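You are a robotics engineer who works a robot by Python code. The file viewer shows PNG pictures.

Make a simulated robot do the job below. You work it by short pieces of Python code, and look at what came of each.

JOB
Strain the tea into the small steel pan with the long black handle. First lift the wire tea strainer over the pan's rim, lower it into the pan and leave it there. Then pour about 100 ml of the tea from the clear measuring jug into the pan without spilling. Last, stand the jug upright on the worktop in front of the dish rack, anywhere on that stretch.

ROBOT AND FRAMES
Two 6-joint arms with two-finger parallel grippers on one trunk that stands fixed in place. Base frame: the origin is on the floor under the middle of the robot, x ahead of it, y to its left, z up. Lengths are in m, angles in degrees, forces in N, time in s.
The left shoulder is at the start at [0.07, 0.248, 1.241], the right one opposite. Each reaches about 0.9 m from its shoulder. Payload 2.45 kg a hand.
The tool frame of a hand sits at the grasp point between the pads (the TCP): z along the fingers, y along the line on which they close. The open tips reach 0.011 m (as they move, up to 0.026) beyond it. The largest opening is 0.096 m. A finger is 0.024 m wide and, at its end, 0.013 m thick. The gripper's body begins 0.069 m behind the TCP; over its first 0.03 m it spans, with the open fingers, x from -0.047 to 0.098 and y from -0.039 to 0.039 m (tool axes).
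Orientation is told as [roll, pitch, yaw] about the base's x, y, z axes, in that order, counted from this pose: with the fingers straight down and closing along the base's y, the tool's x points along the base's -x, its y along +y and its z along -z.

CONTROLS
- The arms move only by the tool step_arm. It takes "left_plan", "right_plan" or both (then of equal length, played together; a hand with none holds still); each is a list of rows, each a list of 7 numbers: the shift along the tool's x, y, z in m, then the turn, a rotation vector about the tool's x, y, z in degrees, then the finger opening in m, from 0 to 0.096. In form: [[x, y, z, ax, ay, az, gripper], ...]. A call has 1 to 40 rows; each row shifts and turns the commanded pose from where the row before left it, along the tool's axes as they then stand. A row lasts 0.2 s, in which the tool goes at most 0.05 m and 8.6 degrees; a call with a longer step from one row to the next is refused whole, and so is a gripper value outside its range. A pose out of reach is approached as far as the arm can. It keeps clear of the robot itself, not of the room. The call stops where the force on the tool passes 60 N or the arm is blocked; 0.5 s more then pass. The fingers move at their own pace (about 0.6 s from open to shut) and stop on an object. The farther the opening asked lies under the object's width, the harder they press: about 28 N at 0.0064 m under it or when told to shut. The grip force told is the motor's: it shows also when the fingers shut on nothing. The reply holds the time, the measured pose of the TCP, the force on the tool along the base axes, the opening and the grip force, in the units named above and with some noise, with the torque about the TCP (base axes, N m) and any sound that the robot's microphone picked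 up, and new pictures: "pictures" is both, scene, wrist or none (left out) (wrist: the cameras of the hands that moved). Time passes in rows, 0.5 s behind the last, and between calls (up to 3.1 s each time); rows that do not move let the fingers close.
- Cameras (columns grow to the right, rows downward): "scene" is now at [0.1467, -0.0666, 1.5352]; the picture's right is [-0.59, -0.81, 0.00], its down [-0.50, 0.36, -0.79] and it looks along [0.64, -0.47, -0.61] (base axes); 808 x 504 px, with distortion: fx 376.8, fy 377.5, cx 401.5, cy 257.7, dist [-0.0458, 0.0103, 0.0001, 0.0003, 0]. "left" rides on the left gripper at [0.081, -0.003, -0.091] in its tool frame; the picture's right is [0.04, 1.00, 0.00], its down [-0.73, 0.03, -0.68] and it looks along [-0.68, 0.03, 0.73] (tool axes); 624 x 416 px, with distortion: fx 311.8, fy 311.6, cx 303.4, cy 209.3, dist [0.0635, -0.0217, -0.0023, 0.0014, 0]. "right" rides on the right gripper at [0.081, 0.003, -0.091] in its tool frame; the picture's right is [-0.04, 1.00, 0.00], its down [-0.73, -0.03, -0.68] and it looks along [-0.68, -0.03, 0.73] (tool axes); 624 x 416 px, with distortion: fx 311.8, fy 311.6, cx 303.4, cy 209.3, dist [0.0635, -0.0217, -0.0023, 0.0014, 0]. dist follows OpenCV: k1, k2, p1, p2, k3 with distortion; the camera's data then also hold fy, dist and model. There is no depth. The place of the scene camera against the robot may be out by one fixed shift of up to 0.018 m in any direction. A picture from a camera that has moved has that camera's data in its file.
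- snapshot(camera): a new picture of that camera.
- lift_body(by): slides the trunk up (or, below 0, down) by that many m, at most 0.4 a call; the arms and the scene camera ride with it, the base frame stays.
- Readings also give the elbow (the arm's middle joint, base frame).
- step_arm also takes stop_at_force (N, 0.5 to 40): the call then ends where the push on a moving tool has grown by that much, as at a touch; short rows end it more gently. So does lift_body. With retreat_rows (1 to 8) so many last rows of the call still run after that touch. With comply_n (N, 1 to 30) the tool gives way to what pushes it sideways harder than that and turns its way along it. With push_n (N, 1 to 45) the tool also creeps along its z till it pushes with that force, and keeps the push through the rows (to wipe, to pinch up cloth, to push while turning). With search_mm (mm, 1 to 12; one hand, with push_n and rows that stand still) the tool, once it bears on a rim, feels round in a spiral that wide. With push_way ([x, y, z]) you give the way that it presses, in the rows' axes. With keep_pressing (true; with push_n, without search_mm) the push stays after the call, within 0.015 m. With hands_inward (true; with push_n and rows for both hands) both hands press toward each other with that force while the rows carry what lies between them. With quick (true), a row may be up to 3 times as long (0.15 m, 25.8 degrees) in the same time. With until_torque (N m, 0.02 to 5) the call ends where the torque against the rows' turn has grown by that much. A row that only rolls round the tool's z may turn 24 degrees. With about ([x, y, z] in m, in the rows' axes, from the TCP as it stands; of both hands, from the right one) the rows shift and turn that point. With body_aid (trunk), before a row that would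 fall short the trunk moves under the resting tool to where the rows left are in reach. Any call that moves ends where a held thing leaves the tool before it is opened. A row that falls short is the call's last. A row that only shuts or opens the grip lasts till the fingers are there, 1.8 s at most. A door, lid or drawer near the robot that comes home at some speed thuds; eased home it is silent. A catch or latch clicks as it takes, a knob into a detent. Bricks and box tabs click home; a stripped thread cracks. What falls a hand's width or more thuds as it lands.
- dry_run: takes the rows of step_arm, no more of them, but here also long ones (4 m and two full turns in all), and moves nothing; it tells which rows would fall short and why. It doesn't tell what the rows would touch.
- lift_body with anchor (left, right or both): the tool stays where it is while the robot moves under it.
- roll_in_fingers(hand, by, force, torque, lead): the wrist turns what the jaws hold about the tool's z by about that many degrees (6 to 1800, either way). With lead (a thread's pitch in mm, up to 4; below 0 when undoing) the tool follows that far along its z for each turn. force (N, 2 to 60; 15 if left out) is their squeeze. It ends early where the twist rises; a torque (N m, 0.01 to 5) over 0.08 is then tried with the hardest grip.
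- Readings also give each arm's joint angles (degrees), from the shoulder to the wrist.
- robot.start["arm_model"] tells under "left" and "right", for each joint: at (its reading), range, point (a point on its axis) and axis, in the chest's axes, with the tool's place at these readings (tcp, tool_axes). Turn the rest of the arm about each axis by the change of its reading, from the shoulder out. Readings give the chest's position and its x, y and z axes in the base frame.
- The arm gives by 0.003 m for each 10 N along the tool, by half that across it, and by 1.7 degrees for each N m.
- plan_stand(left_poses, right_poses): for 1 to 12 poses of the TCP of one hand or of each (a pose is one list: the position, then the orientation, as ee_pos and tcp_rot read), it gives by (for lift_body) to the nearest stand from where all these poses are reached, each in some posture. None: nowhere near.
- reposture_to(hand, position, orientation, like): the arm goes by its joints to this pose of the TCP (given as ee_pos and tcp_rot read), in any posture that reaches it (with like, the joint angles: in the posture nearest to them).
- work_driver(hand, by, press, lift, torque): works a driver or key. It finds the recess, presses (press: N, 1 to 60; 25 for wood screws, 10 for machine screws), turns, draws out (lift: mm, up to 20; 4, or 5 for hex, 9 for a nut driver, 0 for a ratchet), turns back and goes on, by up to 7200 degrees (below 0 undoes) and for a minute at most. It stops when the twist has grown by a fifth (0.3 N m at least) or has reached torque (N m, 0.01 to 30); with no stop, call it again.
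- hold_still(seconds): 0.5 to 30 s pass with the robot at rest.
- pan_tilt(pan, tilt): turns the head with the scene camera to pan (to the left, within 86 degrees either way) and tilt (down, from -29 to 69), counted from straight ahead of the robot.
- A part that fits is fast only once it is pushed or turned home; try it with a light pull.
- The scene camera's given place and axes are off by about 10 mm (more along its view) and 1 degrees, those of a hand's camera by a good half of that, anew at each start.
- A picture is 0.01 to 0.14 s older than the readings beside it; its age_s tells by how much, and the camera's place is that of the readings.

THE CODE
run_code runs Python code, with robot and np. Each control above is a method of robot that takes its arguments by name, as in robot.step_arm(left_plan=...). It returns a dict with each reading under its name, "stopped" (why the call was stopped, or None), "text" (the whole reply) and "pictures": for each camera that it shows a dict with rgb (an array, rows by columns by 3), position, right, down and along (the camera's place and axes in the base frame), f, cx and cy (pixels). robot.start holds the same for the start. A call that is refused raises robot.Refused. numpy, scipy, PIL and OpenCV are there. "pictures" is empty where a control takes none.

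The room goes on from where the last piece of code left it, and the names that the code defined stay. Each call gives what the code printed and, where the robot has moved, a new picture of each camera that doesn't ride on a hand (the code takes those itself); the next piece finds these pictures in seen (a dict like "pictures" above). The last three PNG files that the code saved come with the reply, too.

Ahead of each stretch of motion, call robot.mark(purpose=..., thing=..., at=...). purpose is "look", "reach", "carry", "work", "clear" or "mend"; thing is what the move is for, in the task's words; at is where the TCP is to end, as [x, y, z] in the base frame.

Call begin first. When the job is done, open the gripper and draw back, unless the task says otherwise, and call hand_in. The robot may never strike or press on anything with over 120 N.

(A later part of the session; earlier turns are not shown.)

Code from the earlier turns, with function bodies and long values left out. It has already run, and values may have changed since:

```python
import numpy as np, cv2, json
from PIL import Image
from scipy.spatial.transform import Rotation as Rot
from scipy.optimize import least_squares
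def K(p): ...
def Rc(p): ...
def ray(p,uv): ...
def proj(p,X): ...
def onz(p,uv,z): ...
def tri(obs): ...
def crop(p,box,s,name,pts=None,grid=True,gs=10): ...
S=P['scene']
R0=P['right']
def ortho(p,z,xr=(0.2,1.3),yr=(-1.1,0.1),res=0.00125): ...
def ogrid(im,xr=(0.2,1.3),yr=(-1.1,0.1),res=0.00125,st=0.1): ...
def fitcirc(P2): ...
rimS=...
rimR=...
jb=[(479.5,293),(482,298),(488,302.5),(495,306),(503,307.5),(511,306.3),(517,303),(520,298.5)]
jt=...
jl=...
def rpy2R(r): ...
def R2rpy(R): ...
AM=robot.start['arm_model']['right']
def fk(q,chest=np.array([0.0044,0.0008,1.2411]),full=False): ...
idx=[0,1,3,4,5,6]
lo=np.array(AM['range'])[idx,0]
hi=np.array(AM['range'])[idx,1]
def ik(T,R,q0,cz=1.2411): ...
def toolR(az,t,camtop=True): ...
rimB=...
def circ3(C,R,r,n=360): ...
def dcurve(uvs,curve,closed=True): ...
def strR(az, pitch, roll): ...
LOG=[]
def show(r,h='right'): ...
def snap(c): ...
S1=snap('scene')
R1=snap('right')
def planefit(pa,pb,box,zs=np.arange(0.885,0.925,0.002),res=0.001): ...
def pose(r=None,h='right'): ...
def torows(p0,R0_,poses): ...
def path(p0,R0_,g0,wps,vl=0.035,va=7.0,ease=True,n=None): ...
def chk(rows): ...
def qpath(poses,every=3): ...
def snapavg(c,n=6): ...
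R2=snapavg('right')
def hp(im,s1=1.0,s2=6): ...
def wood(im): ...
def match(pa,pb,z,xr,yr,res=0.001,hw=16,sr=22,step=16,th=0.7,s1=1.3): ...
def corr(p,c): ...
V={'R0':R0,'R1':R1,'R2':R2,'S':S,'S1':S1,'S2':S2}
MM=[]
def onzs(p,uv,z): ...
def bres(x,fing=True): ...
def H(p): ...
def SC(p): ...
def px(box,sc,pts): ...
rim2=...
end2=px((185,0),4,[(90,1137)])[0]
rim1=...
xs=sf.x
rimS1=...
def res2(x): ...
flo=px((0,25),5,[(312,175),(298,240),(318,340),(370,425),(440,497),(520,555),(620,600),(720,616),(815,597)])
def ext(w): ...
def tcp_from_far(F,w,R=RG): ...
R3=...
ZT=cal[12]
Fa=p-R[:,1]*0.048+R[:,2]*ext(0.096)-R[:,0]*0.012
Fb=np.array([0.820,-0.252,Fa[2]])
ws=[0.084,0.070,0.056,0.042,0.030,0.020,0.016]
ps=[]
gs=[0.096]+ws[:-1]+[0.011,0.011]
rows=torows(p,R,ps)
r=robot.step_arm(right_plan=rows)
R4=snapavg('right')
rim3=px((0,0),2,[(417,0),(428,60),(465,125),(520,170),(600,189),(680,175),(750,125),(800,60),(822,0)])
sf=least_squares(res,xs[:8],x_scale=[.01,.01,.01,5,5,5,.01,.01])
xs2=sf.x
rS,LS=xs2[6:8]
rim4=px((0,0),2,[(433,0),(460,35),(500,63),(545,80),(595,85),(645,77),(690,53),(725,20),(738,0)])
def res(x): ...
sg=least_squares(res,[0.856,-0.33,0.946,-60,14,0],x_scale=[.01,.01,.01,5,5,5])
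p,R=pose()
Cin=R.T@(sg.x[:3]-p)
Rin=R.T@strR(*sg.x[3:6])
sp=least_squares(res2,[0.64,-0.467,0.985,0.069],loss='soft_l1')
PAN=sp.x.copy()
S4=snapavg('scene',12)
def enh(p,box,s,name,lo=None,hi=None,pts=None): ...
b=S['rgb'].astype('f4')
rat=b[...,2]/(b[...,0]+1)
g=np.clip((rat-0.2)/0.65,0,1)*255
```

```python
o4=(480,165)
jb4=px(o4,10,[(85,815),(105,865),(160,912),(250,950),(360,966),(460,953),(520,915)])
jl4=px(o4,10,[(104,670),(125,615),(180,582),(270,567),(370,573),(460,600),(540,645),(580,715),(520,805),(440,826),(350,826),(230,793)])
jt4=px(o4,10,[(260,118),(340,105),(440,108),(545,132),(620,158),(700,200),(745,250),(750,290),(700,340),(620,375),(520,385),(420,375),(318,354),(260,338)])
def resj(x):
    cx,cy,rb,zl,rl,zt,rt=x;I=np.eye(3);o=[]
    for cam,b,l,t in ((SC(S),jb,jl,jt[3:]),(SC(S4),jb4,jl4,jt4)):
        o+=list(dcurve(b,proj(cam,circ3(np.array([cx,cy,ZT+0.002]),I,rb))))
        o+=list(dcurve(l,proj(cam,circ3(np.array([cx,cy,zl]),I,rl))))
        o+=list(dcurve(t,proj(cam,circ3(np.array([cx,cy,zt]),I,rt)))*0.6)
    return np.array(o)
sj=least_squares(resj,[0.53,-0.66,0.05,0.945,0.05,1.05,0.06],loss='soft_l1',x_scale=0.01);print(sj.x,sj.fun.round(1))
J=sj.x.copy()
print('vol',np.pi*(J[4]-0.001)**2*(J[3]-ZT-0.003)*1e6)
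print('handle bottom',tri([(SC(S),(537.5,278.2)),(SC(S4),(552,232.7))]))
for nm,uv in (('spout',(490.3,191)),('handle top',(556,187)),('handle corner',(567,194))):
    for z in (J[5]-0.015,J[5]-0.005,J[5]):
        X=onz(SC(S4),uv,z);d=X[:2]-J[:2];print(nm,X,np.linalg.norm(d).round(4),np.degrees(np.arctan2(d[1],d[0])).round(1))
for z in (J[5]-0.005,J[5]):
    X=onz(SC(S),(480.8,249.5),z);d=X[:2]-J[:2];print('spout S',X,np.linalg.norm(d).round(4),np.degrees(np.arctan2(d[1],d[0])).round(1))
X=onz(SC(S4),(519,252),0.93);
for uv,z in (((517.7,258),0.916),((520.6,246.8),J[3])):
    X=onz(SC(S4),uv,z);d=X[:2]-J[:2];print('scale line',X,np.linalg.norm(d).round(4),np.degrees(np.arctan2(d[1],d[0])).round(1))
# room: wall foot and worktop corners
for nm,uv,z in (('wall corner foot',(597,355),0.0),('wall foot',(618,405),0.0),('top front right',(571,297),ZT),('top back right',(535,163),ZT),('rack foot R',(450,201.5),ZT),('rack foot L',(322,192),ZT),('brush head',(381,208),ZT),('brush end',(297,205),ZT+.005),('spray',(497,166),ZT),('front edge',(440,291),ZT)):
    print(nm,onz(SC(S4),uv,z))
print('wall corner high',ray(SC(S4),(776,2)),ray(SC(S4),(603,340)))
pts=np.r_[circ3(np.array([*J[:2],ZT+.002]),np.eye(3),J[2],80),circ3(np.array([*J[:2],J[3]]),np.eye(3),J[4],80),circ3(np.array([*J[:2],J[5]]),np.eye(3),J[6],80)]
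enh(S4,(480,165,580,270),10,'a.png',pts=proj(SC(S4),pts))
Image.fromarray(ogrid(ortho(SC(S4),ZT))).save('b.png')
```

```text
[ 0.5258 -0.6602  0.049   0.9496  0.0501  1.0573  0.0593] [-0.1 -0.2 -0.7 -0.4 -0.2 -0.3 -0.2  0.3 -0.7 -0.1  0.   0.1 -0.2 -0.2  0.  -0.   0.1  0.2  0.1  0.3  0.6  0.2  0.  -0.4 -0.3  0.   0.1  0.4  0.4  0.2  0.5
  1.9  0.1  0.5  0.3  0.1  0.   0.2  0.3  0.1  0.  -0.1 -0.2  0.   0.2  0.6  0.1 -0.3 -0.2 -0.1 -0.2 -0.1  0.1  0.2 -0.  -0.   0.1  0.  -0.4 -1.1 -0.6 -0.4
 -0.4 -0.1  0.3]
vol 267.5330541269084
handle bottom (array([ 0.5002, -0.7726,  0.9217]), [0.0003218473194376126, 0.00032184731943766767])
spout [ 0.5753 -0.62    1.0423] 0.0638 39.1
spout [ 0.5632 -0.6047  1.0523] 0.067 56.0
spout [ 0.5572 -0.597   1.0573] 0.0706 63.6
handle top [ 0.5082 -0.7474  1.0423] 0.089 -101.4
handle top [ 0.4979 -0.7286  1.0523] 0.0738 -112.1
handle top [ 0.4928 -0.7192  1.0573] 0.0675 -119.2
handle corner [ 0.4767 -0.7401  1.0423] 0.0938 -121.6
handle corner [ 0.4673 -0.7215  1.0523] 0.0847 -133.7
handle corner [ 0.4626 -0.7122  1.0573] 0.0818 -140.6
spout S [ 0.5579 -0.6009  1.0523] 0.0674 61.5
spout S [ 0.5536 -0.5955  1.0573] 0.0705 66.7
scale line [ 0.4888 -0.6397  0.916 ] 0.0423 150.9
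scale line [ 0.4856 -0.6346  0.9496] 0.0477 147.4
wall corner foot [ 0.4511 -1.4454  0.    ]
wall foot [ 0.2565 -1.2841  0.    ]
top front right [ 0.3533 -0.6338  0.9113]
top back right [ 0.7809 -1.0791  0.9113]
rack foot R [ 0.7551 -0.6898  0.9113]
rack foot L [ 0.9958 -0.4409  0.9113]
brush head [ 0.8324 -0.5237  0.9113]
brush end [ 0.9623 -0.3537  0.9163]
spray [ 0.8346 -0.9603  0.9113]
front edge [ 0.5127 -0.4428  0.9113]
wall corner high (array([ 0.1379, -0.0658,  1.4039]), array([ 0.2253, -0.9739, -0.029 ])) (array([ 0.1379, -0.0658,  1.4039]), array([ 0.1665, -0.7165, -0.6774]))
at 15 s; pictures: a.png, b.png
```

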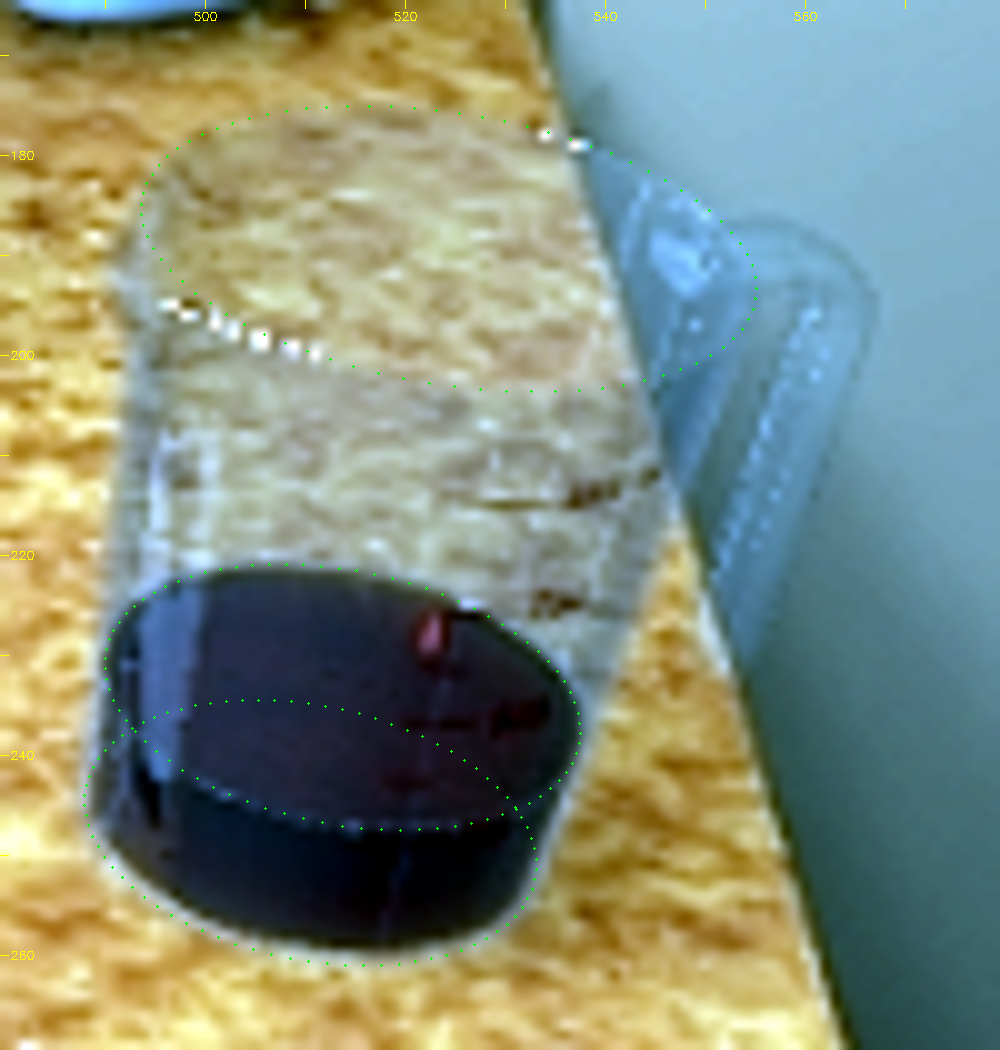

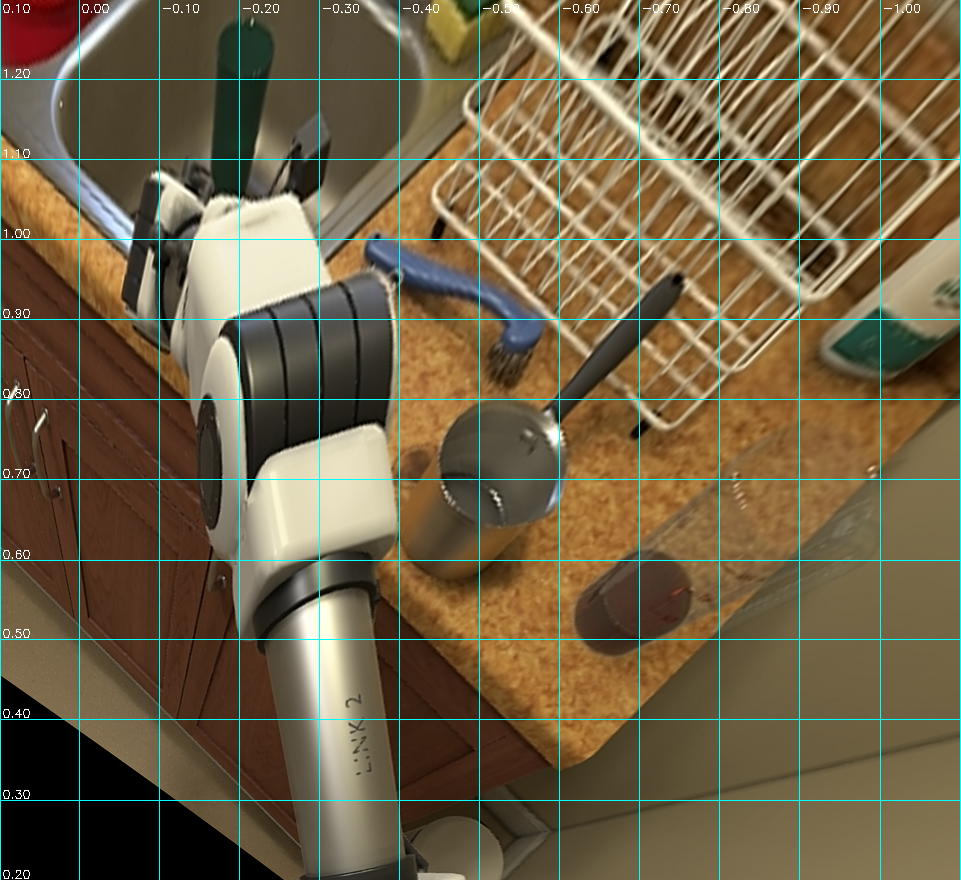

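```python
def hand_for(C,az,pitch):
    R=toolR(az,55-(13.7-pitch));return np.array(C)-R@Cin,R
hdir=np.array([0.5,-0.866,0])
Cfin=np.array([PAN[0]-0.0007,PAN[1]+0.0005,0.950])-0.003*hdir
p,R=pose()
W=[hand_for([0.850,-0.335,1.005],-60,8),hand_for([0.765,-0.385,1.055],-60,-10),hand_for([Cfin[0]+0.012,Cfin[1]+0.007,1.05],-60,-27),hand_for([Cfin[0],Cfin[1],0.985],-60,-29)]
ps=path(p,R,0.011,[(a,b,0.011) for a,b in W],vl=0.028,va=5)
rows=torows(p,R,ps);chk(rows);qpath(ps)
for a,b,g in ps:
    C=a+b@Cin;Rs=b@Rin;e=C-Rs[:,0]*LS
    print(C.round(3),'dist to pan %.3f'%np.linalg.norm(C[:2]-PAN[:2]),'end',e.round(3))
print(robot.dry_run(right_plan=rows)['text']);print(hand_for(Cfin,-60,-29))
```

```text
rows 19 max shift 0.032 turn 3.7
0 [ 0.807 -0.243  0.944] [104. -14.   0.  38. -58. -62. -79.] err 0.0 elbow [ 0.43 -0.16  1.16]
3 [ 0.802 -0.246  0.996] [110. -13.   0.  40. -50. -63. -86.] err 0.0 elbow [ 0.42 -0.16  1.2 ]
6 [ 0.766 -0.269  1.057] [123.  -9.   0.  51. -37. -61. -96.] err 0.0 elbow [ 0.4  -0.19  1.28]
9 [ 0.705 -0.31   1.092] [ 136.   -3.    0.   66.  -28.  -58. -105.] err 0.0 elbow [ 0.35 -0.23  1.35]
12 [ 0.633 -0.364  1.107] [ 146.    7.    0.   80.  -26.  -58. -112.] err 0.0 elbow [ 0.3  -0.29  1.4 ]
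15 [ 0.602 -0.389  1.088] [ 149.   13.    0.   85.  -26.  -58. -115.] err 0.0 elbow [ 0.29 -0.33  1.4 ]
18 [ 0.598 -0.391  1.048] [ 146.   15.    0.   88.  -28.  -53. -113.] err 0.0 elbow [ 0.3  -0.34  1.39]
[ 0.857 -0.331  0.951] dist to pan 0.255 end [ 0.787 -0.21   0.918]
[ 0.857 -0.331  0.961] dist to pan 0.254 end [ 0.786 -0.21   0.93 ]
[ 0.855 -0.332  0.977] dist to pan 0.252 end [ 0.784 -0.21   0.949]
[ 0.852 -0.334  0.996] dist to pan 0.249 end [ 0.781 -0.212  0.973]
[ 0.847 -0.337  1.012] dist to pan 0.242 end [ 0.775 -0.214  0.997]
[ 0.834 -0.345  1.026] dist to pan 0.227 end [ 0.762 -0.221  1.02 ]
[ 0.816 -0.355  1.039] dist to pan 0.206 end [ 0.743 -0.232  1.042]
[ 0.795 -0.368  1.049] dist to pan 0.182 end [ 0.722 -0.245  1.061]
[ 0.773 -0.38   1.054] dist to pan 0.157 end [ 0.702 -0.258  1.075]
[ 0.752 -0.393  1.056] dist to pan 0.133 end [ 0.681 -0.271  1.085]
[ 0.728 -0.408  1.056] dist to pan 0.104 end [ 0.658 -0.289  1.094]
[ 0.701 -0.425  1.056] dist to pan 0.072 end [ 0.632 -0.307  1.101]
[ 0.677 -0.44   1.055] dist to pan 0.044 end [ 0.609 -0.325  1.108]
[ 0.658 -0.45   1.053] dist to pan 0.022 end [ 0.592 -0.338  1.113]
[ 0.648 -0.455  1.048] dist to pan 0.011 end [ 0.583 -0.345  1.113]
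[ 0.642 -0.459  1.027] dist to pan 0.005 end [ 0.578 -0.35   1.094]
[ 0.639 -0.461  1.004] dist to pan 0.004 end [ 0.575 -0.352  1.073]
[ 0.638 -0.461  0.99 ] dist to pan 0.004 end [ 0.575 -0.352  1.059]
[ 0.638 -0.461  0.985] dist to pan 0.004 end [ 0.575 -0.352  1.054]
every row is in reach
(array([ 0.5984, -0.3912,  1.0126]), array([[ 0.4885, -0.866 ,  0.1065],
       [-0.8461, -0.5   , -0.1845],
       [ 0.213 ,  0.    , -0.977 ]]))
at 15 s; pictures: scene
```

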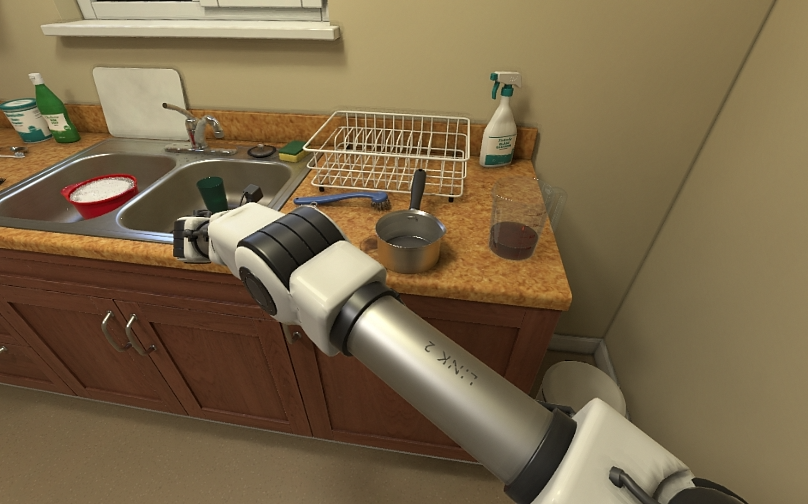

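```python
robot.mark(purpose='carry',thing='wire tea strainer',at=[0.598,-0.391,1.013])
r=robot.step_arm(right_plan=rows);show(r)
R5=snapavg('right');S5=snapavg('scene')
p,R=pose()
pts=np.r_[circ3(p+R@Cin,R@Rin,rS,120),circ3(PAN[:3],np.eye(3),PAN[3],200),[p+R@Cin-(R@Rin)[:,0]*LS]]
crop(R5,(0,0,624,416),2,'a.png',proj(H(R5),pts),grid=False)
crop(S5,(320,130,480,290),6,'b.png')
```

```text
t 19.6 stopped None
  ee_pos [0.5962, -0.3919, 1.0477];  tcp_rot [0.0, 12.2, 119.8];  contact_force [0.1, 0.3, -0.6];  moment [0.01, 0.03, 0.02];  gripper_width 0.0182;  grasp_force 27.6;  joint angles [147.7, 14.7, 0.0, 89.7, -28.2, -52.4, -112.1];  elbow [0.2911, -0.343, 1.3927];
  | right joints allow a turn about the tool's z of: [280.0, -60.0]
  | trunk travel left (down, up): [-0.585, 0.255]
  | chest position: [0.0035, -0.0002, 1.1021]
  | head pan, tilt: [-36.2, 37.7]
at 20 s; pictures: scene, a.png, b.png
```

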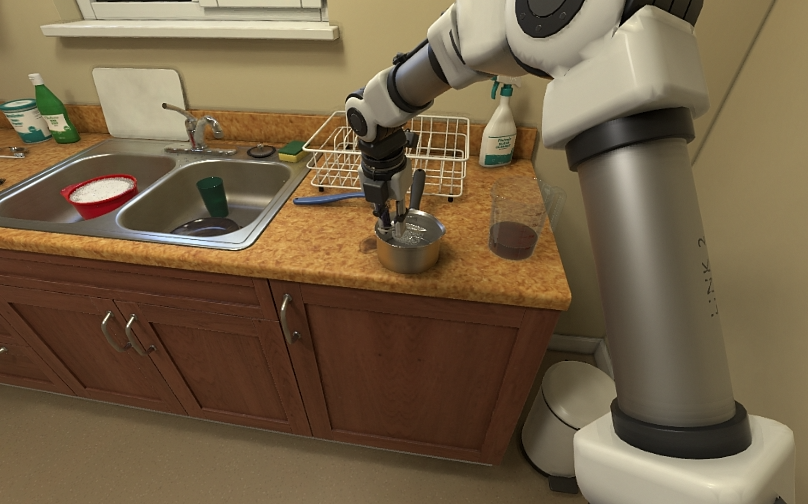

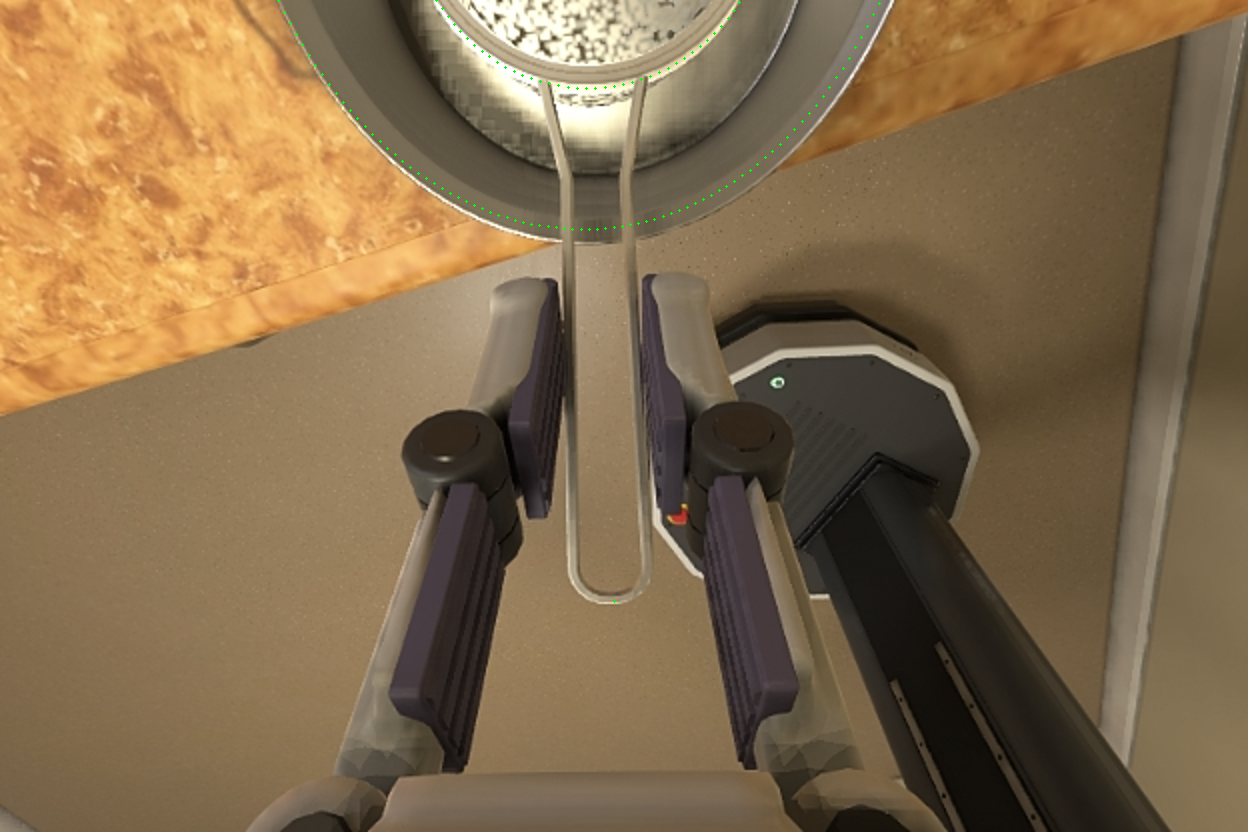

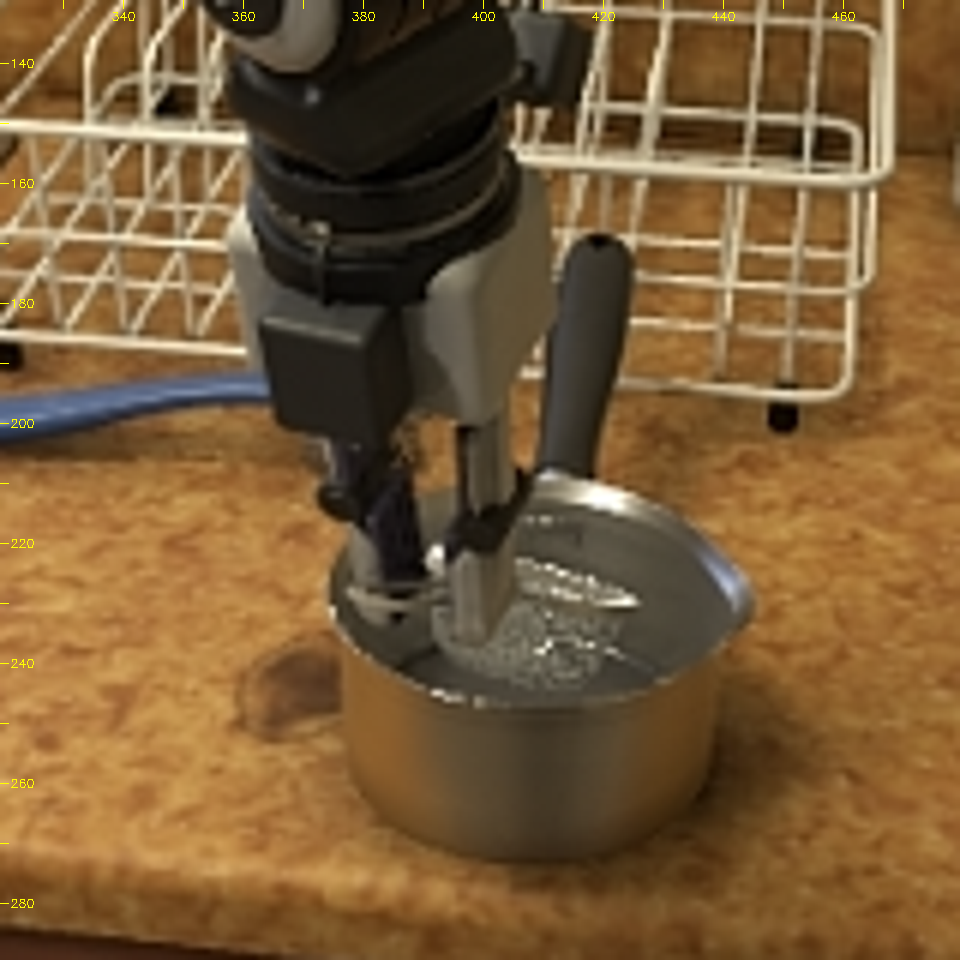

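```python
V['R5']=R5
for a,b in [('R2','R5'),('R0','R5')]:
    m=match(V[a],V[b],0.911,(0.6,0.95),(-0.52,-0.2),res=0.0007,step=12,s1=1.5 if a=='R2' else 2);print(a,b,len(m))
    if m: MM.append((a,b,np.array([x[0] for x in m]),np.array([x[1] for x in m])))
for fing in (False,True):
    s=least_squares(bres,np.r_[np.zeros(12),0.91,12,11,-25],args=(fing,),loss='soft_l1',x_scale=np.r_[np.ones(12),0.001,1,1,1]);print(s.x.round(4),s.cost)
cal=s.x.copy();CH=cal[:6];CS=cal[6:12];ZT=cal[12]
crop(R5,(130,0,460,130),4,'a.png')
rim5=px((0,0),2,[(275,0),(312,70),(360,130),(420,184),(480,219),(540,239),(600,243),(660,234),(720,210),(790,156),(850,85),(894,0)])
flo5=px((0,0),2,[(405,0),(425,62),(465,120),(520,158),(590,175),(660,166),(720,132),(770,72),(797,0)])
def res3(x):
    cc=circ3(x[:3],np.eye(3),x[3]);cf=circ3(np.array([x[0],x[1],x[4]]),np.eye(3),x[5])
    return np.r_[dcurve(rimR,proj(H(R0),cc)),dcurve(rimS,proj(SC(S),cc)),dcurve(rimS1,proj(SC(S1),cc)),dcurve(rim5,proj(H(R5),cc))*0.6,dcurve(flo,proj(H(R0),cf)),dcurve(flo5,proj(H(R5),cf))*0.6]
sp=least_squares(res3,[0.64,-0.467,0.98,0.069,0.915,0.063],loss='soft_l1',x_scale=0.01);print('pan',sp.x,sp.fun.round(1))
print([fitcirc([onz(H(R5),u,z) for u in rim5]) for z in (0.977,0.98,0.983)])
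print([fitcirc([onz(H(R5),u,z) for u in flo5]) for z in (0.912,0.915,0.918)])
```

```text
R2 R5 44
R0 R5 72
[ -0.1177   0.5854  -0.078    4.1223   2.1905   7.124    0.3967  -0.6551   0.1242   3.7833  -3.2806 -10.1837   0.9118  12.      11.     -25.    ] 56.92921782204848
[ -0.0013   0.5993  -0.0863   4.048    1.4672   6.8153   0.3563  -0.6683   0.1014   3.7421  -2.8299 -10.4508   0.9118  11.2664   7.8611 -34.0417] 64.2968727355785
pan [ 0.6372 -0.4609  0.9835  0.069   0.9181  0.0631] [-2.1 -1.3 -0.7 -0.5  0.   0.9  1.   1.8  1.   0.2  0.2  2.1  0.5 -0.7  0.1  0.1 -0.  -0.  -0.3 -1.2 -0.2 -0.   0.1  0.  -0.1  0.1 -0.2 -0.3 -0.3 -0.2 -0.2
  0.2 -1.   1.2 -0.  -0.   0.1  0.1  0.1  0.1 -0.2  0.  -0.5 -0.7 -0.6 -0.2 -0.2  0.1  0.6  0.3  0.8  0.4 -1.5 -0.6  0.2  0.1 -0.2  0.1  0.5  0.7  1.1 -4.3
 -1.7 -0.1 -0.2 -0.2  0.9  1.8  1.8  0.1]
[(array([ 0.6378, -0.4623]), np.float64(0.072), np.float64(0.0002)), (array([ 0.6374, -0.4619]), np.float64(0.0708), np.float64(0.0002)), (array([ 0.6371, -0.4616]), np.float64(0.0695), np.float64(0.0002))]
[(array([ 0.6344, -0.4595]), np.float64(0.0625), np.float64(0.0008)), (array([ 0.6342, -0.4593]), np.float64(0.0617), np.float64(0.0008)), (array([ 0.634 , -0.4591]), np.float64(0.0609), np.float64(0.0008))]
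at 20 s; pictures: a.png
```

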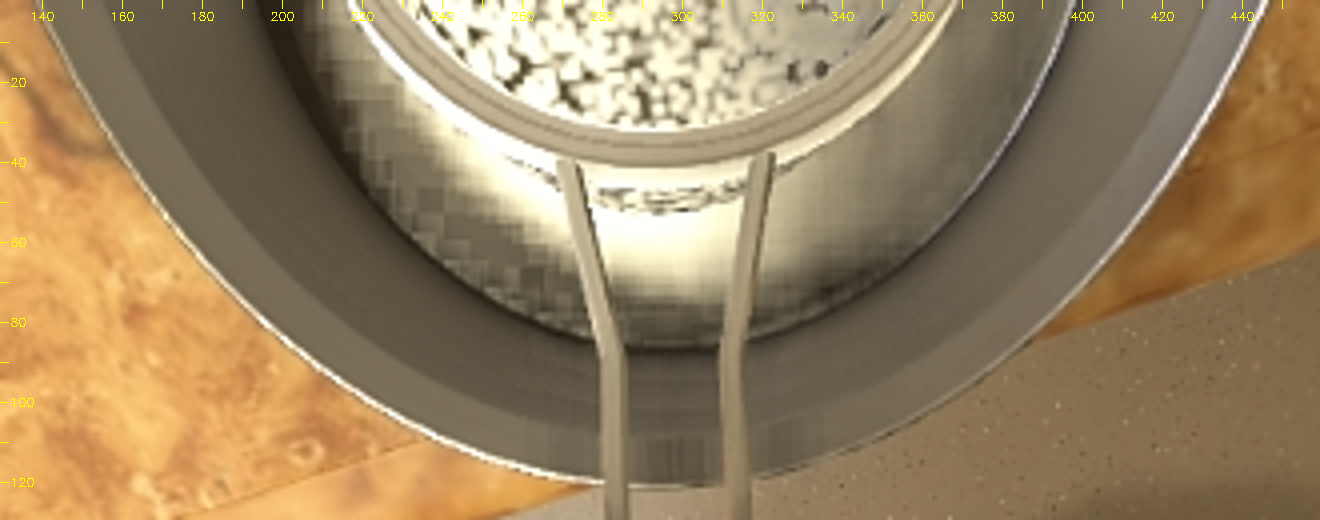

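```python
PAN=np.array([0.6375,-0.4615,0.982,0.070])
p,R=pose()
Cfin=np.array([PAN[0],PAN[1],0.9505])-0.003*hdir
pf=Cfin-R@Cin
ps=path(p,R,0.011,[(pf,R,0.011)],vl=0.006)
rows=torows(p,R,ps);chk(rows)
r=robot.step_arm(right_plan=rows,stop_at_force=2.5);show(r)
R6=snapavg('right');S6=snapavg('scene')
p,R=pose();print(p+R@Cin)
pts=np.r_[circ3(p+R@Cin,R@Rin,rS,120),circ3(PAN[:3],np.eye(3),PAN[3],200),[p+R@Cin-(R@Rin)[:,0]*LS]]
crop(R6,(0,0,624,416),2,'a.png',proj(H(R6),pts),grid=False)
crop(S6,(340,170,470,290),8,'b.png')
```

```text
rows 9 max shift 0.005 turn 0.0
t 22.1 stopped stopped in row 9 (right hand): the force on the tool changed by as much as was asked; the commanded pose now lies on the row's line, as far along as the tool got
  ee_pos [0.5981, -0.3881, 1.015];  tcp_rot [0.0, 12.4, 119.7];  contact_force [0.6, 0.1, -0.6];  moment [0.03, 0.0, 0.01];  gripper_width 0.0182;  grasp_force 28.1;  joint angles [144.9, 14.6, 0.0, 91.6, -29.6, -48.0, -109.8];  elbow [0.3057, -0.3413, 1.3825];
  | right joints allow a turn about the tool's z of: [280.0, -60.0]
  | trunk travel left (down, up): [-0.586, 0.254]
  | chest position: [0.0036, -0.0003, 1.1021]
  | head pan, tilt: [-36.2, 37.7]
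  | stopped in row 9 (right hand): the force on the tool changed by as much as was asked; the commanded pose now lies on the row's line, as far along as the tool got
[ 0.6374 -0.4579  0.9526]
at 22 s; pictures: scene, a.png, b.png
```

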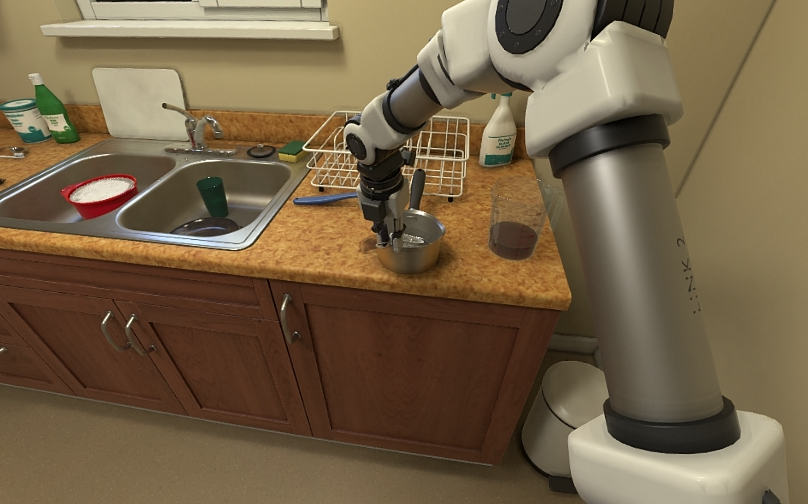

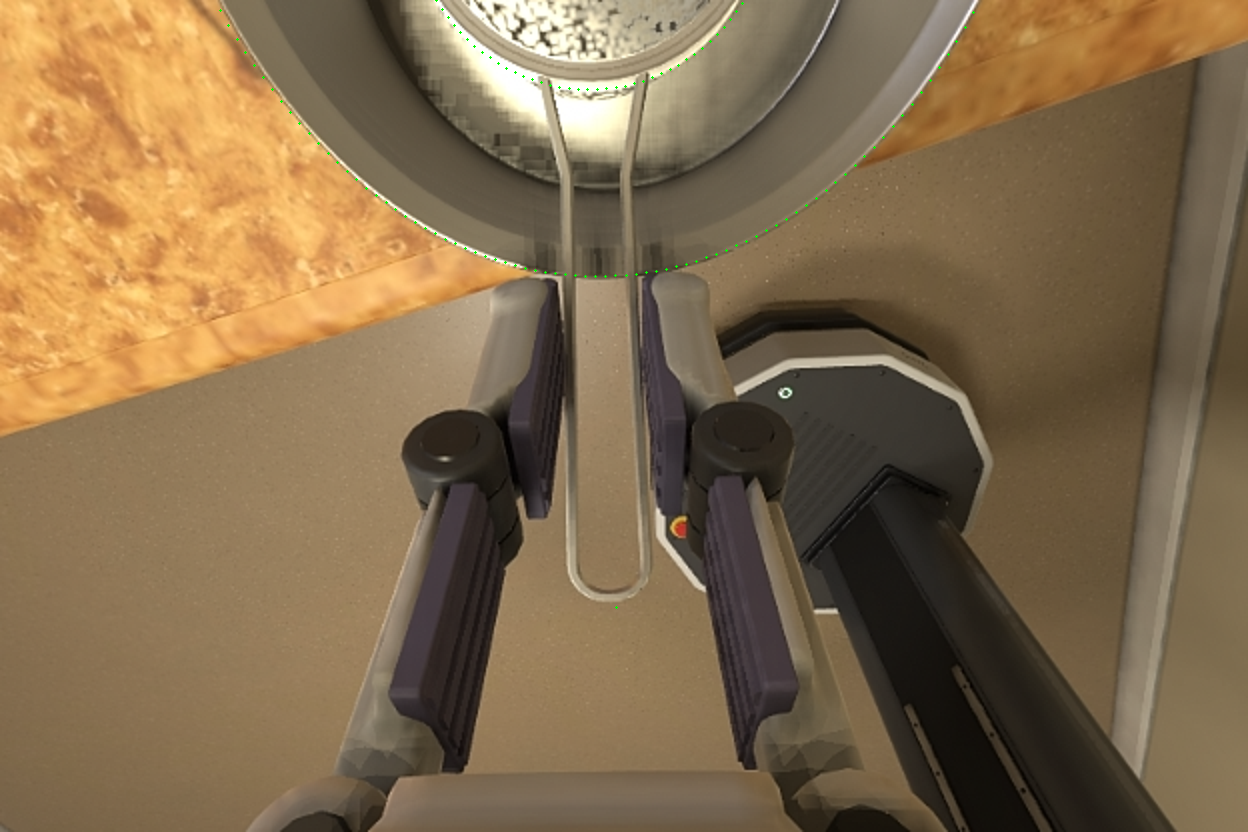

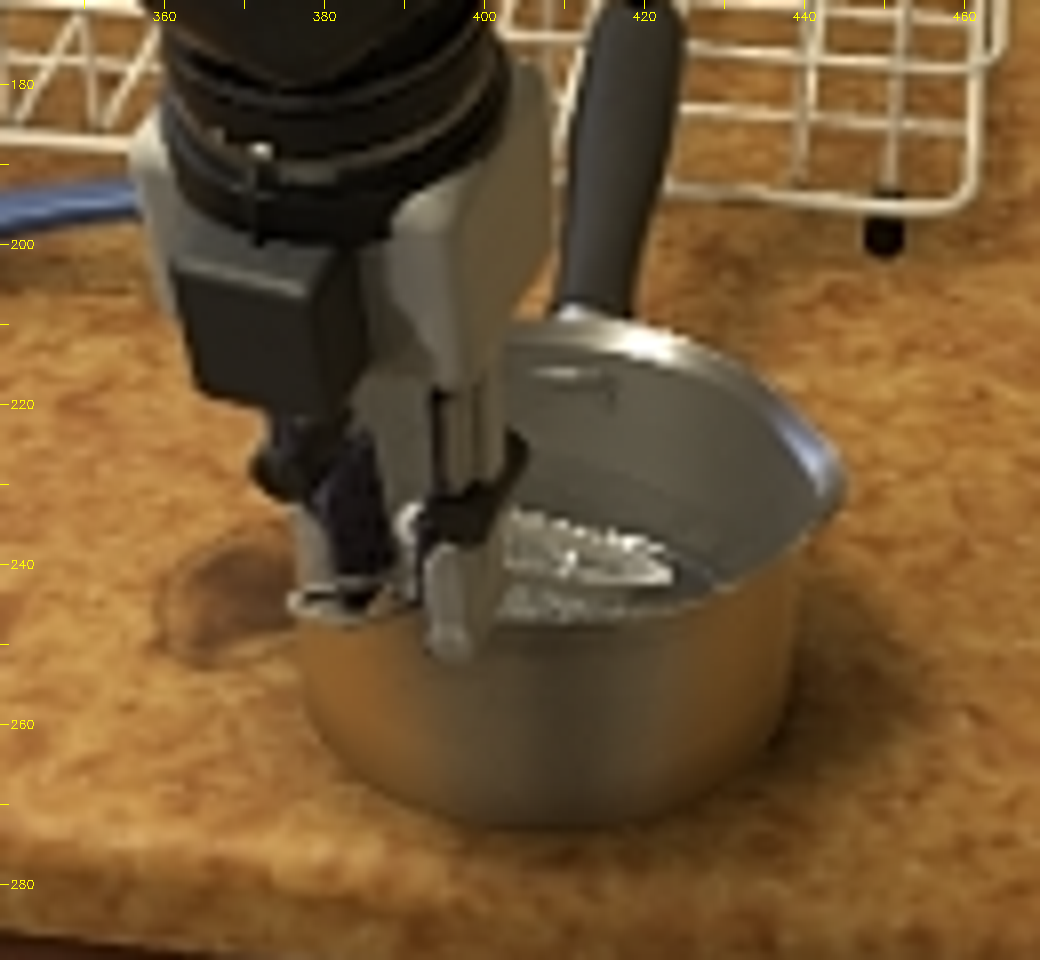

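```python
def jugR(alpha,th): # jug axes: X to the spout, Z up; th = tilt toward the spout
    return Rot.from_euler('ZY',[alpha,th],degrees=True).as_matrix()
RJT=np.array([[0,-1,0],[0,0,-1],[1,0,0.]]) # tool axes in the jug frame
GJ=np.array([-0.088,0,0.10]);LIP=np.array([0.070,0,0.145])
Jb=np.array([J[0],J[1],ZT])
p,R=pose()
seq=[(np.array([0.50,-0.48,1.10]),toolR(-40,55)),(np.array([0.395,-0.686,1.045]),toolR(-30,88)),(Jb+jugR(60,0)@GJ,jugR(60,0)@RJT)]
for th,lip in ((0,[0.58,-0.56,1.10]),(30,[0.61,-0.51,1.07]),(60,[0.63,-0.473,1.025]),(72,[0.63,-0.473,1.01])):
    Rj=jugR(60,th);seq.append((np.array(lip)+Rj@(GJ-LIP),Rj@RJT))
for al,c in ((40,[0.66,-0.45,1.04]),(10,[0.79,-0.36,1.0]),(10,[0.79,-0.36,ZT])):
    Rj=jugR(al,0);seq.append((np.array(c)+Rj@GJ,Rj@RJT))
qpath([(a,b,0) for a,b in seq],1)
ps=[(p,R,0.04)]+path(p,R,0.04,[(p-R[:,2]*0.05,R,0.04),(np.array([0.565,-0.41,1.095]),toolR(-54,24),0.04),(seq[0][0],seq[0][1],0.04)],vl=0.028,va=7)
rows=torows(p,R,ps);chk(rows)
for a,b,g in ps: print(a.round(3),(a+b[:,2]*0.026).round(3))
d=robot.dry_run(right_plan=rows)['text'];print(d)
```

```text
0 [ 0.5  -0.48  1.1 ] [ 170.   36.    0.  131. -121.  -56.  -62.] err 11.2 elbow [ 0.15 -0.47  1.4 ]
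1 [ 0.395 -0.686  1.045] [ 170.   80.    0.  126. -164.  -93.  -79.] err 143.9 elbow [ 0.11 -0.62  1.16]
2 [ 0.482 -0.736  1.012] [ 170.   85.    0.  101. -164.  -56.  -91.] err 104.9 elbow [ 0.11 -0.62  1.13]
3 [ 0.501 -0.697  1.055] [ 170.   78.    0.  109. -164.  -62.  -84.] err 87.1 elbow [ 0.11 -0.62  1.17]
4 [ 0.53  -0.648  1.11 ] [ 170.   69.    0.  115. -164.  -64. -105.] err 59.0 elbow [ 0.12 -0.6   1.23]
5 [ 0.571 -0.575  1.139] [ 170.   60.    0.  120. -164.  -61. -127.] err 25.9 elbow [ 0.13 -0.57  1.28]
6 [ 0.584 -0.552  1.146] [ 165.   52.    0.  121. -164.  -62. -129.] err 22.1 elbow [ 0.16 -0.54  1.32]
7 [ 0.593 -0.507  1.14 ] [ 149.   24.    0.  119. -145.  -79.  -33.] err 0.0 elbow [ 0.27 -0.4   1.38]
8 [ 0.703 -0.375  1.1  ] [121.  -8.   0.  69. -88. -85. -52.] err 0.0 elbow [ 0.4  -0.19  1.27]
9 [ 0.703 -0.375  1.012] [111.  -8.   0.  67. -90. -86. -45.] err 0.0 elbow [ 0.43 -0.19  1.21]
rows 13 max shift 0.028 turn 6.2
[ 0.598 -0.388  1.015] [ 0.601 -0.393  0.99 ]
[ 0.598 -0.385  1.021] [ 0.601 -0.39   0.996]
[ 0.597 -0.381  1.038] [ 0.6   -0.385  1.012]
[ 0.594 -0.379  1.06 ] [ 0.596 -0.384  1.034]
[ 0.585 -0.386  1.079] [ 0.589 -0.392  1.054]
[ 0.57  -0.405  1.093] [ 0.575 -0.413  1.069]
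[ 0.557 -0.419  1.096] [ 0.564 -0.429  1.073]
[ 0.544 -0.433  1.098] [ 0.554 -0.443  1.076]
[ 0.532 -0.446  1.099] [ 0.544 -0.458  1.079]
[ 0.52  -0.458  1.1  ] [ 0.534 -0.471  1.081]
[ 0.509 -0.47   1.1  ] [ 0.524 -0.484  1.083]
[ 0.502 -0.478  1.1  ] [ 0.518 -0.491  1.085]
[ 0.5  -0.48  1.1 ] [ 0.516 -0.494  1.085]
right hand would fall short: row 11, 12 (row 11: joint 1 at its end (1 is at the shoulder); short by 0.012 m and 4.0 degrees; the last pose is in reach with the trunk moved by 0.05 m; with body_aid the robot looks for a place from which the rows are in reach)
at 22 s; pictures: scene
```

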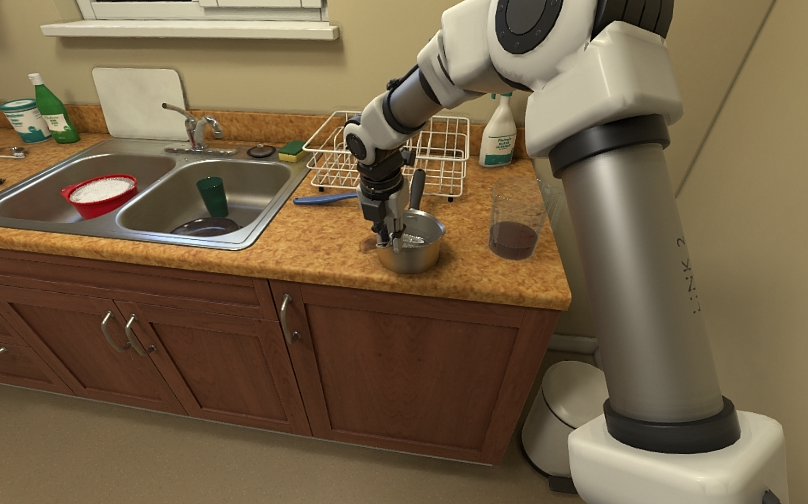

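```python
rng=np.random.default_rng(0)
def allik(T,R,cz,n=14):
    sols=[]
    for i in range(n):
        q0=np.zeros(7);q0[idx]=rng.uniform(lo,hi)
        if i<8:q0[[0,1,3]]=[130,30,90]
        q,e=ik(T,R,q0,cz)
        if e<1 and not any(np.abs(q-s).max()<3 for s in sols): sols.append(q)
    return [s[idx].round(0).astype(int).tolist() for s in sorted(sols,key=lambda s:(-round(s[0]),s[4]))]
for cz in (1.10,1.24,1.35):
    print('cz',cz)
    for i,(a,b) in enumerate(seq):
        print(' ',i,a.round(3),allik(a,b,cz))
```

```text
cz 1.1
  0 [ 0.5  -0.48  1.1 ] []
  1 [ 0.395 -0.686  1.045] []
  2 [ 0.482 -0.736  1.012] []
  3 [ 0.501 -0.697  1.055] []
  4 [ 0.53  -0.648  1.11 ] []
  5 [ 0.571 -0.575  1.139] []
  6 [ 0.584 -0.552  1.146] [[165, 57, 121, 5, 64, 51]]
  7 [ 0.593 -0.507  1.14 ] [[150, 24, 119, -144, -79, -33], [150, 24, 119, 36, 79, 147]]
  8 [ 0.703 -0.375  1.1  ] [[121, -8, 69, -88, -85, -52], [121, -8, 69, 92, 85, 128]]
  9 [ 0.703 -0.375  1.012] [[112, -8, 67, -90, -86, -45], [112, -8, 67, 90, 86, 135]]
cz 1.24
  0 [ 0.5  -0.48  1.1 ] [[151, 44, 135, -145, -65, -43], [151, 44, 135, 35, 65, 137]]
  1 [ 0.395 -0.686  1.045] []
  2 [ 0.482 -0.736  1.012] []
  3 [ 0.501 -0.697  1.055] []
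  4 [ 0.53  -0.648  1.11 ] []
  5 [ 0.571 -0.575  1.139] [[143, 63, 119, -14, 74, 77]]
  6 [ 0.584 -0.552  1.146] [[139, 54, 120, -10, 78, 71]]
  7 [ 0.593 -0.507  1.14 ] [[128, 23, 117, -149, -89, -17], [128, 23, 117, 31, 89, 163]]
  8 [ 0.703 -0.375  1.1  ] [[105, -8, 63, -90, -87, -42], [105, -8, 63, 90, 87, 138]]
  9 [ 0.703 -0.375  1.012] [[93, -7, 52, -92, -88, -40], [93, -7, 52, 88, 88, 140]]
cz 1.35
  0 [ 0.5  -0.48  1.1 ] [[128, 38, 130, -160, -69, -22], [128, 38, 130, 20, 69, 158]]
  1 [ 0.395 -0.686  1.045] []
  2 [ 0.482 -0.736  1.012] [[160, 122, 81, -75, 32, 141], [160, 122, 81, 105, -32, -39], [89, 58, 81, 152, -83, 5]]
  3 [ 0.501 -0.697  1.055] [[158, 118, 93, -57, 38, 124], [158, 118, 93, 123, -38, -56], [102, 62, 93, -31, 82, 172], [102, 62, 93, 149, -82, -8]]
  4 [ 0.53  -0.648  1.11 ] [[162, 116, 104, -41, 44, 76], [162, 116, 104, 139, -44, -104], [116, 64, 104, -29, 79, 129], [116, 64, 104, 151, -79, -51]]
  5 [ 0.571 -0.575  1.139] [[116, 49, 110, -15, 87, 100]]
  6 [ 0.584 -0.552  1.146] [[116, 44, 111, -10, 88, 90]]
  7 [ 0.593 -0.507  1.14 ] [[111, 19, 109, -148, -92, -6]]
  8 [ 0.703 -0.375  1.1  ] [[89, -7, 48, -92, -88, -41], [89, -7, 48, 88, 88, 139]]
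  9 [ 0.703 -0.375  1.012] [[65, -6, 10, -95, -88, -55], [65, -6, 10, 85, 88, 125]]
at 22 s; pictures: none, as the robot has not moved
```

```python
def rv(a,d): 
    a=np.array(a,float);a=a/np.linalg.norm(a);t=np.radians(d);Kx=np.array([[0,-a[2],a[1]],[a[2],0,-a[0]],[-a[1],a[0],0]]);return np.eye(3)+np.sin(t)*Kx+(1-np.cos(t))*Kx@Kx
fax=np.array([0.8232,0,-0.5677]);fax/=np.linalg.norm(fax);a2=np.array([0.8672,0,-0.498]);u0=np.array([0.498,0,0.8672])
Rt0=rv([0,-1,0],54.96)@np.array(AM['tool_axes']).T
Fm=np.c_[fax,[0,-1,0],np.cross(fax,[0,-1,0])]
def aik(T,R,cz,br):
    W=T-R[:,2]*0.2085-np.array([0.0700,-0.248,cz]);d2=W@W
    L1=np.hypot(0.3758,0.031);L2=0.3127;c=(d2-L1*L1-L2*L2)/(2*L1*L2)
    if abs(c)>1:return None
    e=np.arccos(c)+np.arctan2(0.031,0.3758);q4=np.degrees(e)+5.69
    a=0.3758+L2*np.cos(e);b=0.031+L2*np.sin(e)
    if abs(W[1])>a:return None
    q2=np.degrees(np.arcsin(-W[1]/a));v=u0*a*np.cos(np.radians(q2))+a2*b
    q1=149.92+np.degrees(np.arctan2(W[2],W[0])-np.arctan2(v[2],v[0]))
    R14=rv([0,-1,0],q1-149.92)@rv(a2,q2)@rv([0,1,0],q4-94.73)
    M=Fm.T@R14.T@R@Rt0.T@Fm
    q6=np.arccos(np.clip(M[0,0],-1,1))*br;s=np.sin(q6)
    q5=np.arctan2(M[1,0]/s,-M[2,0]/s);q7=np.arctan2(M[0,1]/s,M[0,2]/s)
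    return np.array([q1,q2,q4,*np.degrees([q5,q6,q7])])
p,R=pose();print(aik(p,R,1.102,-1),LOG[-1]['right_joint angles'])
def graspRJ(fam,ph,cam):
    if fam=='B': z=np.array([0,-np.cos(np.radians(ph)),-np.sin(np.radians(ph))]);x=np.array([0,-np.sin(np.radians(ph)),np.cos(np.radians(ph))])
    else: z=np.array([np.cos(np.radians(ph)),0,-np.sin(np.radians(ph))]);x=np.array([np.sin(np.radians(ph)),0,np.cos(np.radians(ph))])
    x=x*cam;return np.c_[x,np.cross(z,x),z]
def jugseq(RJ,G,ap,af):
    out=[];h=np.array([np.cos(np.radians(ap)),np.sin(np.radians(ap)),0]);B_=np.array([0.637,-0.458,0])
    lipP=B_-0.015*h
    keys=[(60,0,Jb+jugR(60,0)@LIP),(60,0,Jb+jugR(60,0)@LIP+[0,0,0.04]),(ap,25,B_-0.07*h+[0,0,1.09]),(ap,60,lipP+[0,0,1.025]),(ap,72,lipP+[0,0,1.01]),(ap,45,lipP+[0,0,1.08]),(ap,5,lipP+[0,0,1.17]),(af,0,np.array([0.79,-0.36,1.03])+jugR(af,0)@LIP),(af,0,np.array([0.79,-0.36,ZT])+jugR(af,0)@LIP)]
    Rj=jugR(60,0);out.append((Jb+Rj@(G-RJ[:,2]*0.06),Rj@RJ))
    for k0,k1 in zip(keys[:-1],keys[1:]):
        for t in (0,0.33,0.67,1):
            Rj=jugR(k0[0]+(k1[0]-k0[0])*t,k0[1]+(k1[1]-k0[1])*t);l=k0[2]+(k1[2]-k0[2])*t
            out.append((l+Rj@(G-LIP),Rj@RJ))
    return out
def evalseq(sq,cz,br):
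    Q=[]
    for T,R in sq:
        q=aik(T,R,cz,br)
        if q is None:return -999,None
        Q.append(q)
    Q=np.array(Q);Q[:,[3,5]]=np.degrees(np.unwrap(np.radians(Q[:,[3,5]]),axis=0))
    m=min((Q-lo).min(),(hi-Q).min(),np.abs(Q[:,4]).min()-12,Q[:,2].min()-22,78-Q[:,1].max())
    return m,Q
resu=[]
for fam,phs in (('B',(0,15,30,45)),('A',(60,75,90,105))):
  for ph in phs:
    for cam in (1,-1):
      RJ=graspRJ(fam,ph,cam);best={1:(-999,),-1:(-999,)}
      for ap in (90,75,60,45,30,10):
        for af in (-15,0,15,30):
          sq=jugseq(RJ,GJ,ap,af)
          for cz in (1.10,1.17,1.24,1.30,1.35):
            for br in (1,-1):
              m,Q=evalseq(sq,cz,br)
              if m>best[br][0]:best[br]=(m,ap,af,cz,Q[[0,16,-1]].round(0).astype(int).tolist())
      for br in (1,-1):
          if best[br][0]>-30: print(fam,ph,'cam',cam,'br',br,round(best[br][0],1),best[br][1:])
```

```text
[ 144.0461   14.5413   90.6816  -29.1503  -48.3663 -110.3306] [144.9, 14.6, 0.0, 91.6, -29.6, -48.0, -109.8]
B 0 cam 1 br 1 -12.4 (75, 15, 1.35, [[91, 64, 93, -34, 91, 178], [118, 52, 105, -32, 75, 91], [75, -6, 34, 82, 85, 139]])
B 0 cam -1 br 1 10.8 (90, 15, 1.35, [[91, 64, 93, -34, 91, -2], [117, 54, 93, -53, 65, -75], [75, -6, 34, 82, 85, -41]])
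A 75 cam 1 br 1 -5.1 (75, -15, 1.24, [[128, 60, 40, 161, 78, -107], [124, 16, 69, 111, 77, -56], [121, 9, 74, 168, 32, 16]])
A 75 cam 1 br -1 17.9 (60, 15, 1.24, [[128, 60, 40, -19, -78, 73], [121, 16, 63, -61, -88, 128], [119, 17, 69, -1, -36, 150]])
A 75 cam -1 br 1 -8.4 (75, 0, 1.17, [[133, 58, 36, 158, 87, 75], [130, 16, 67, 112, 81, 117], [128, 13, 73, 172, 39, 174]])
A 75 cam -1 br -1 17.9 (60, -15, 1.24, [[128, 60, 40, -19, -78, -107], [121, 16, 63, -61, -88, -52], [121, 9, 74, -12, -32, 16]])
A 90 cam 1 br 1 -9.6 (75, 15, 1.17, [[141, 55, 51, 139, 79, -92], [125, 14, 68, 101, 87, -56], [117, 13, 49, 174, 68, -24]])
A 90 cam 1 br -1 17.9 (75, 30, 1.3, [[127, 57, 55, -35, -63, 87], [112, 13, 66, -79, -83, 135], [101, 14, 40, -3, -61, 138]])
A 90 cam -1 br 1 -9.7 (75, 15, 1.17, [[141, 55, 51, 139, 79, 88], [125, 14, 68, 101, 87, 124], [117, 13, 49, 174, 68, 156]])
A 90 cam -1 br -1 21.7 (75, -15, 1.35, [[119, 56, 53, -29, -58, -96], [106, 13, 63, -78, -81, -43], [100, 8, 48, -2, -53, 8]])
at 22 s; pictures: none, as the robot has not moved
```

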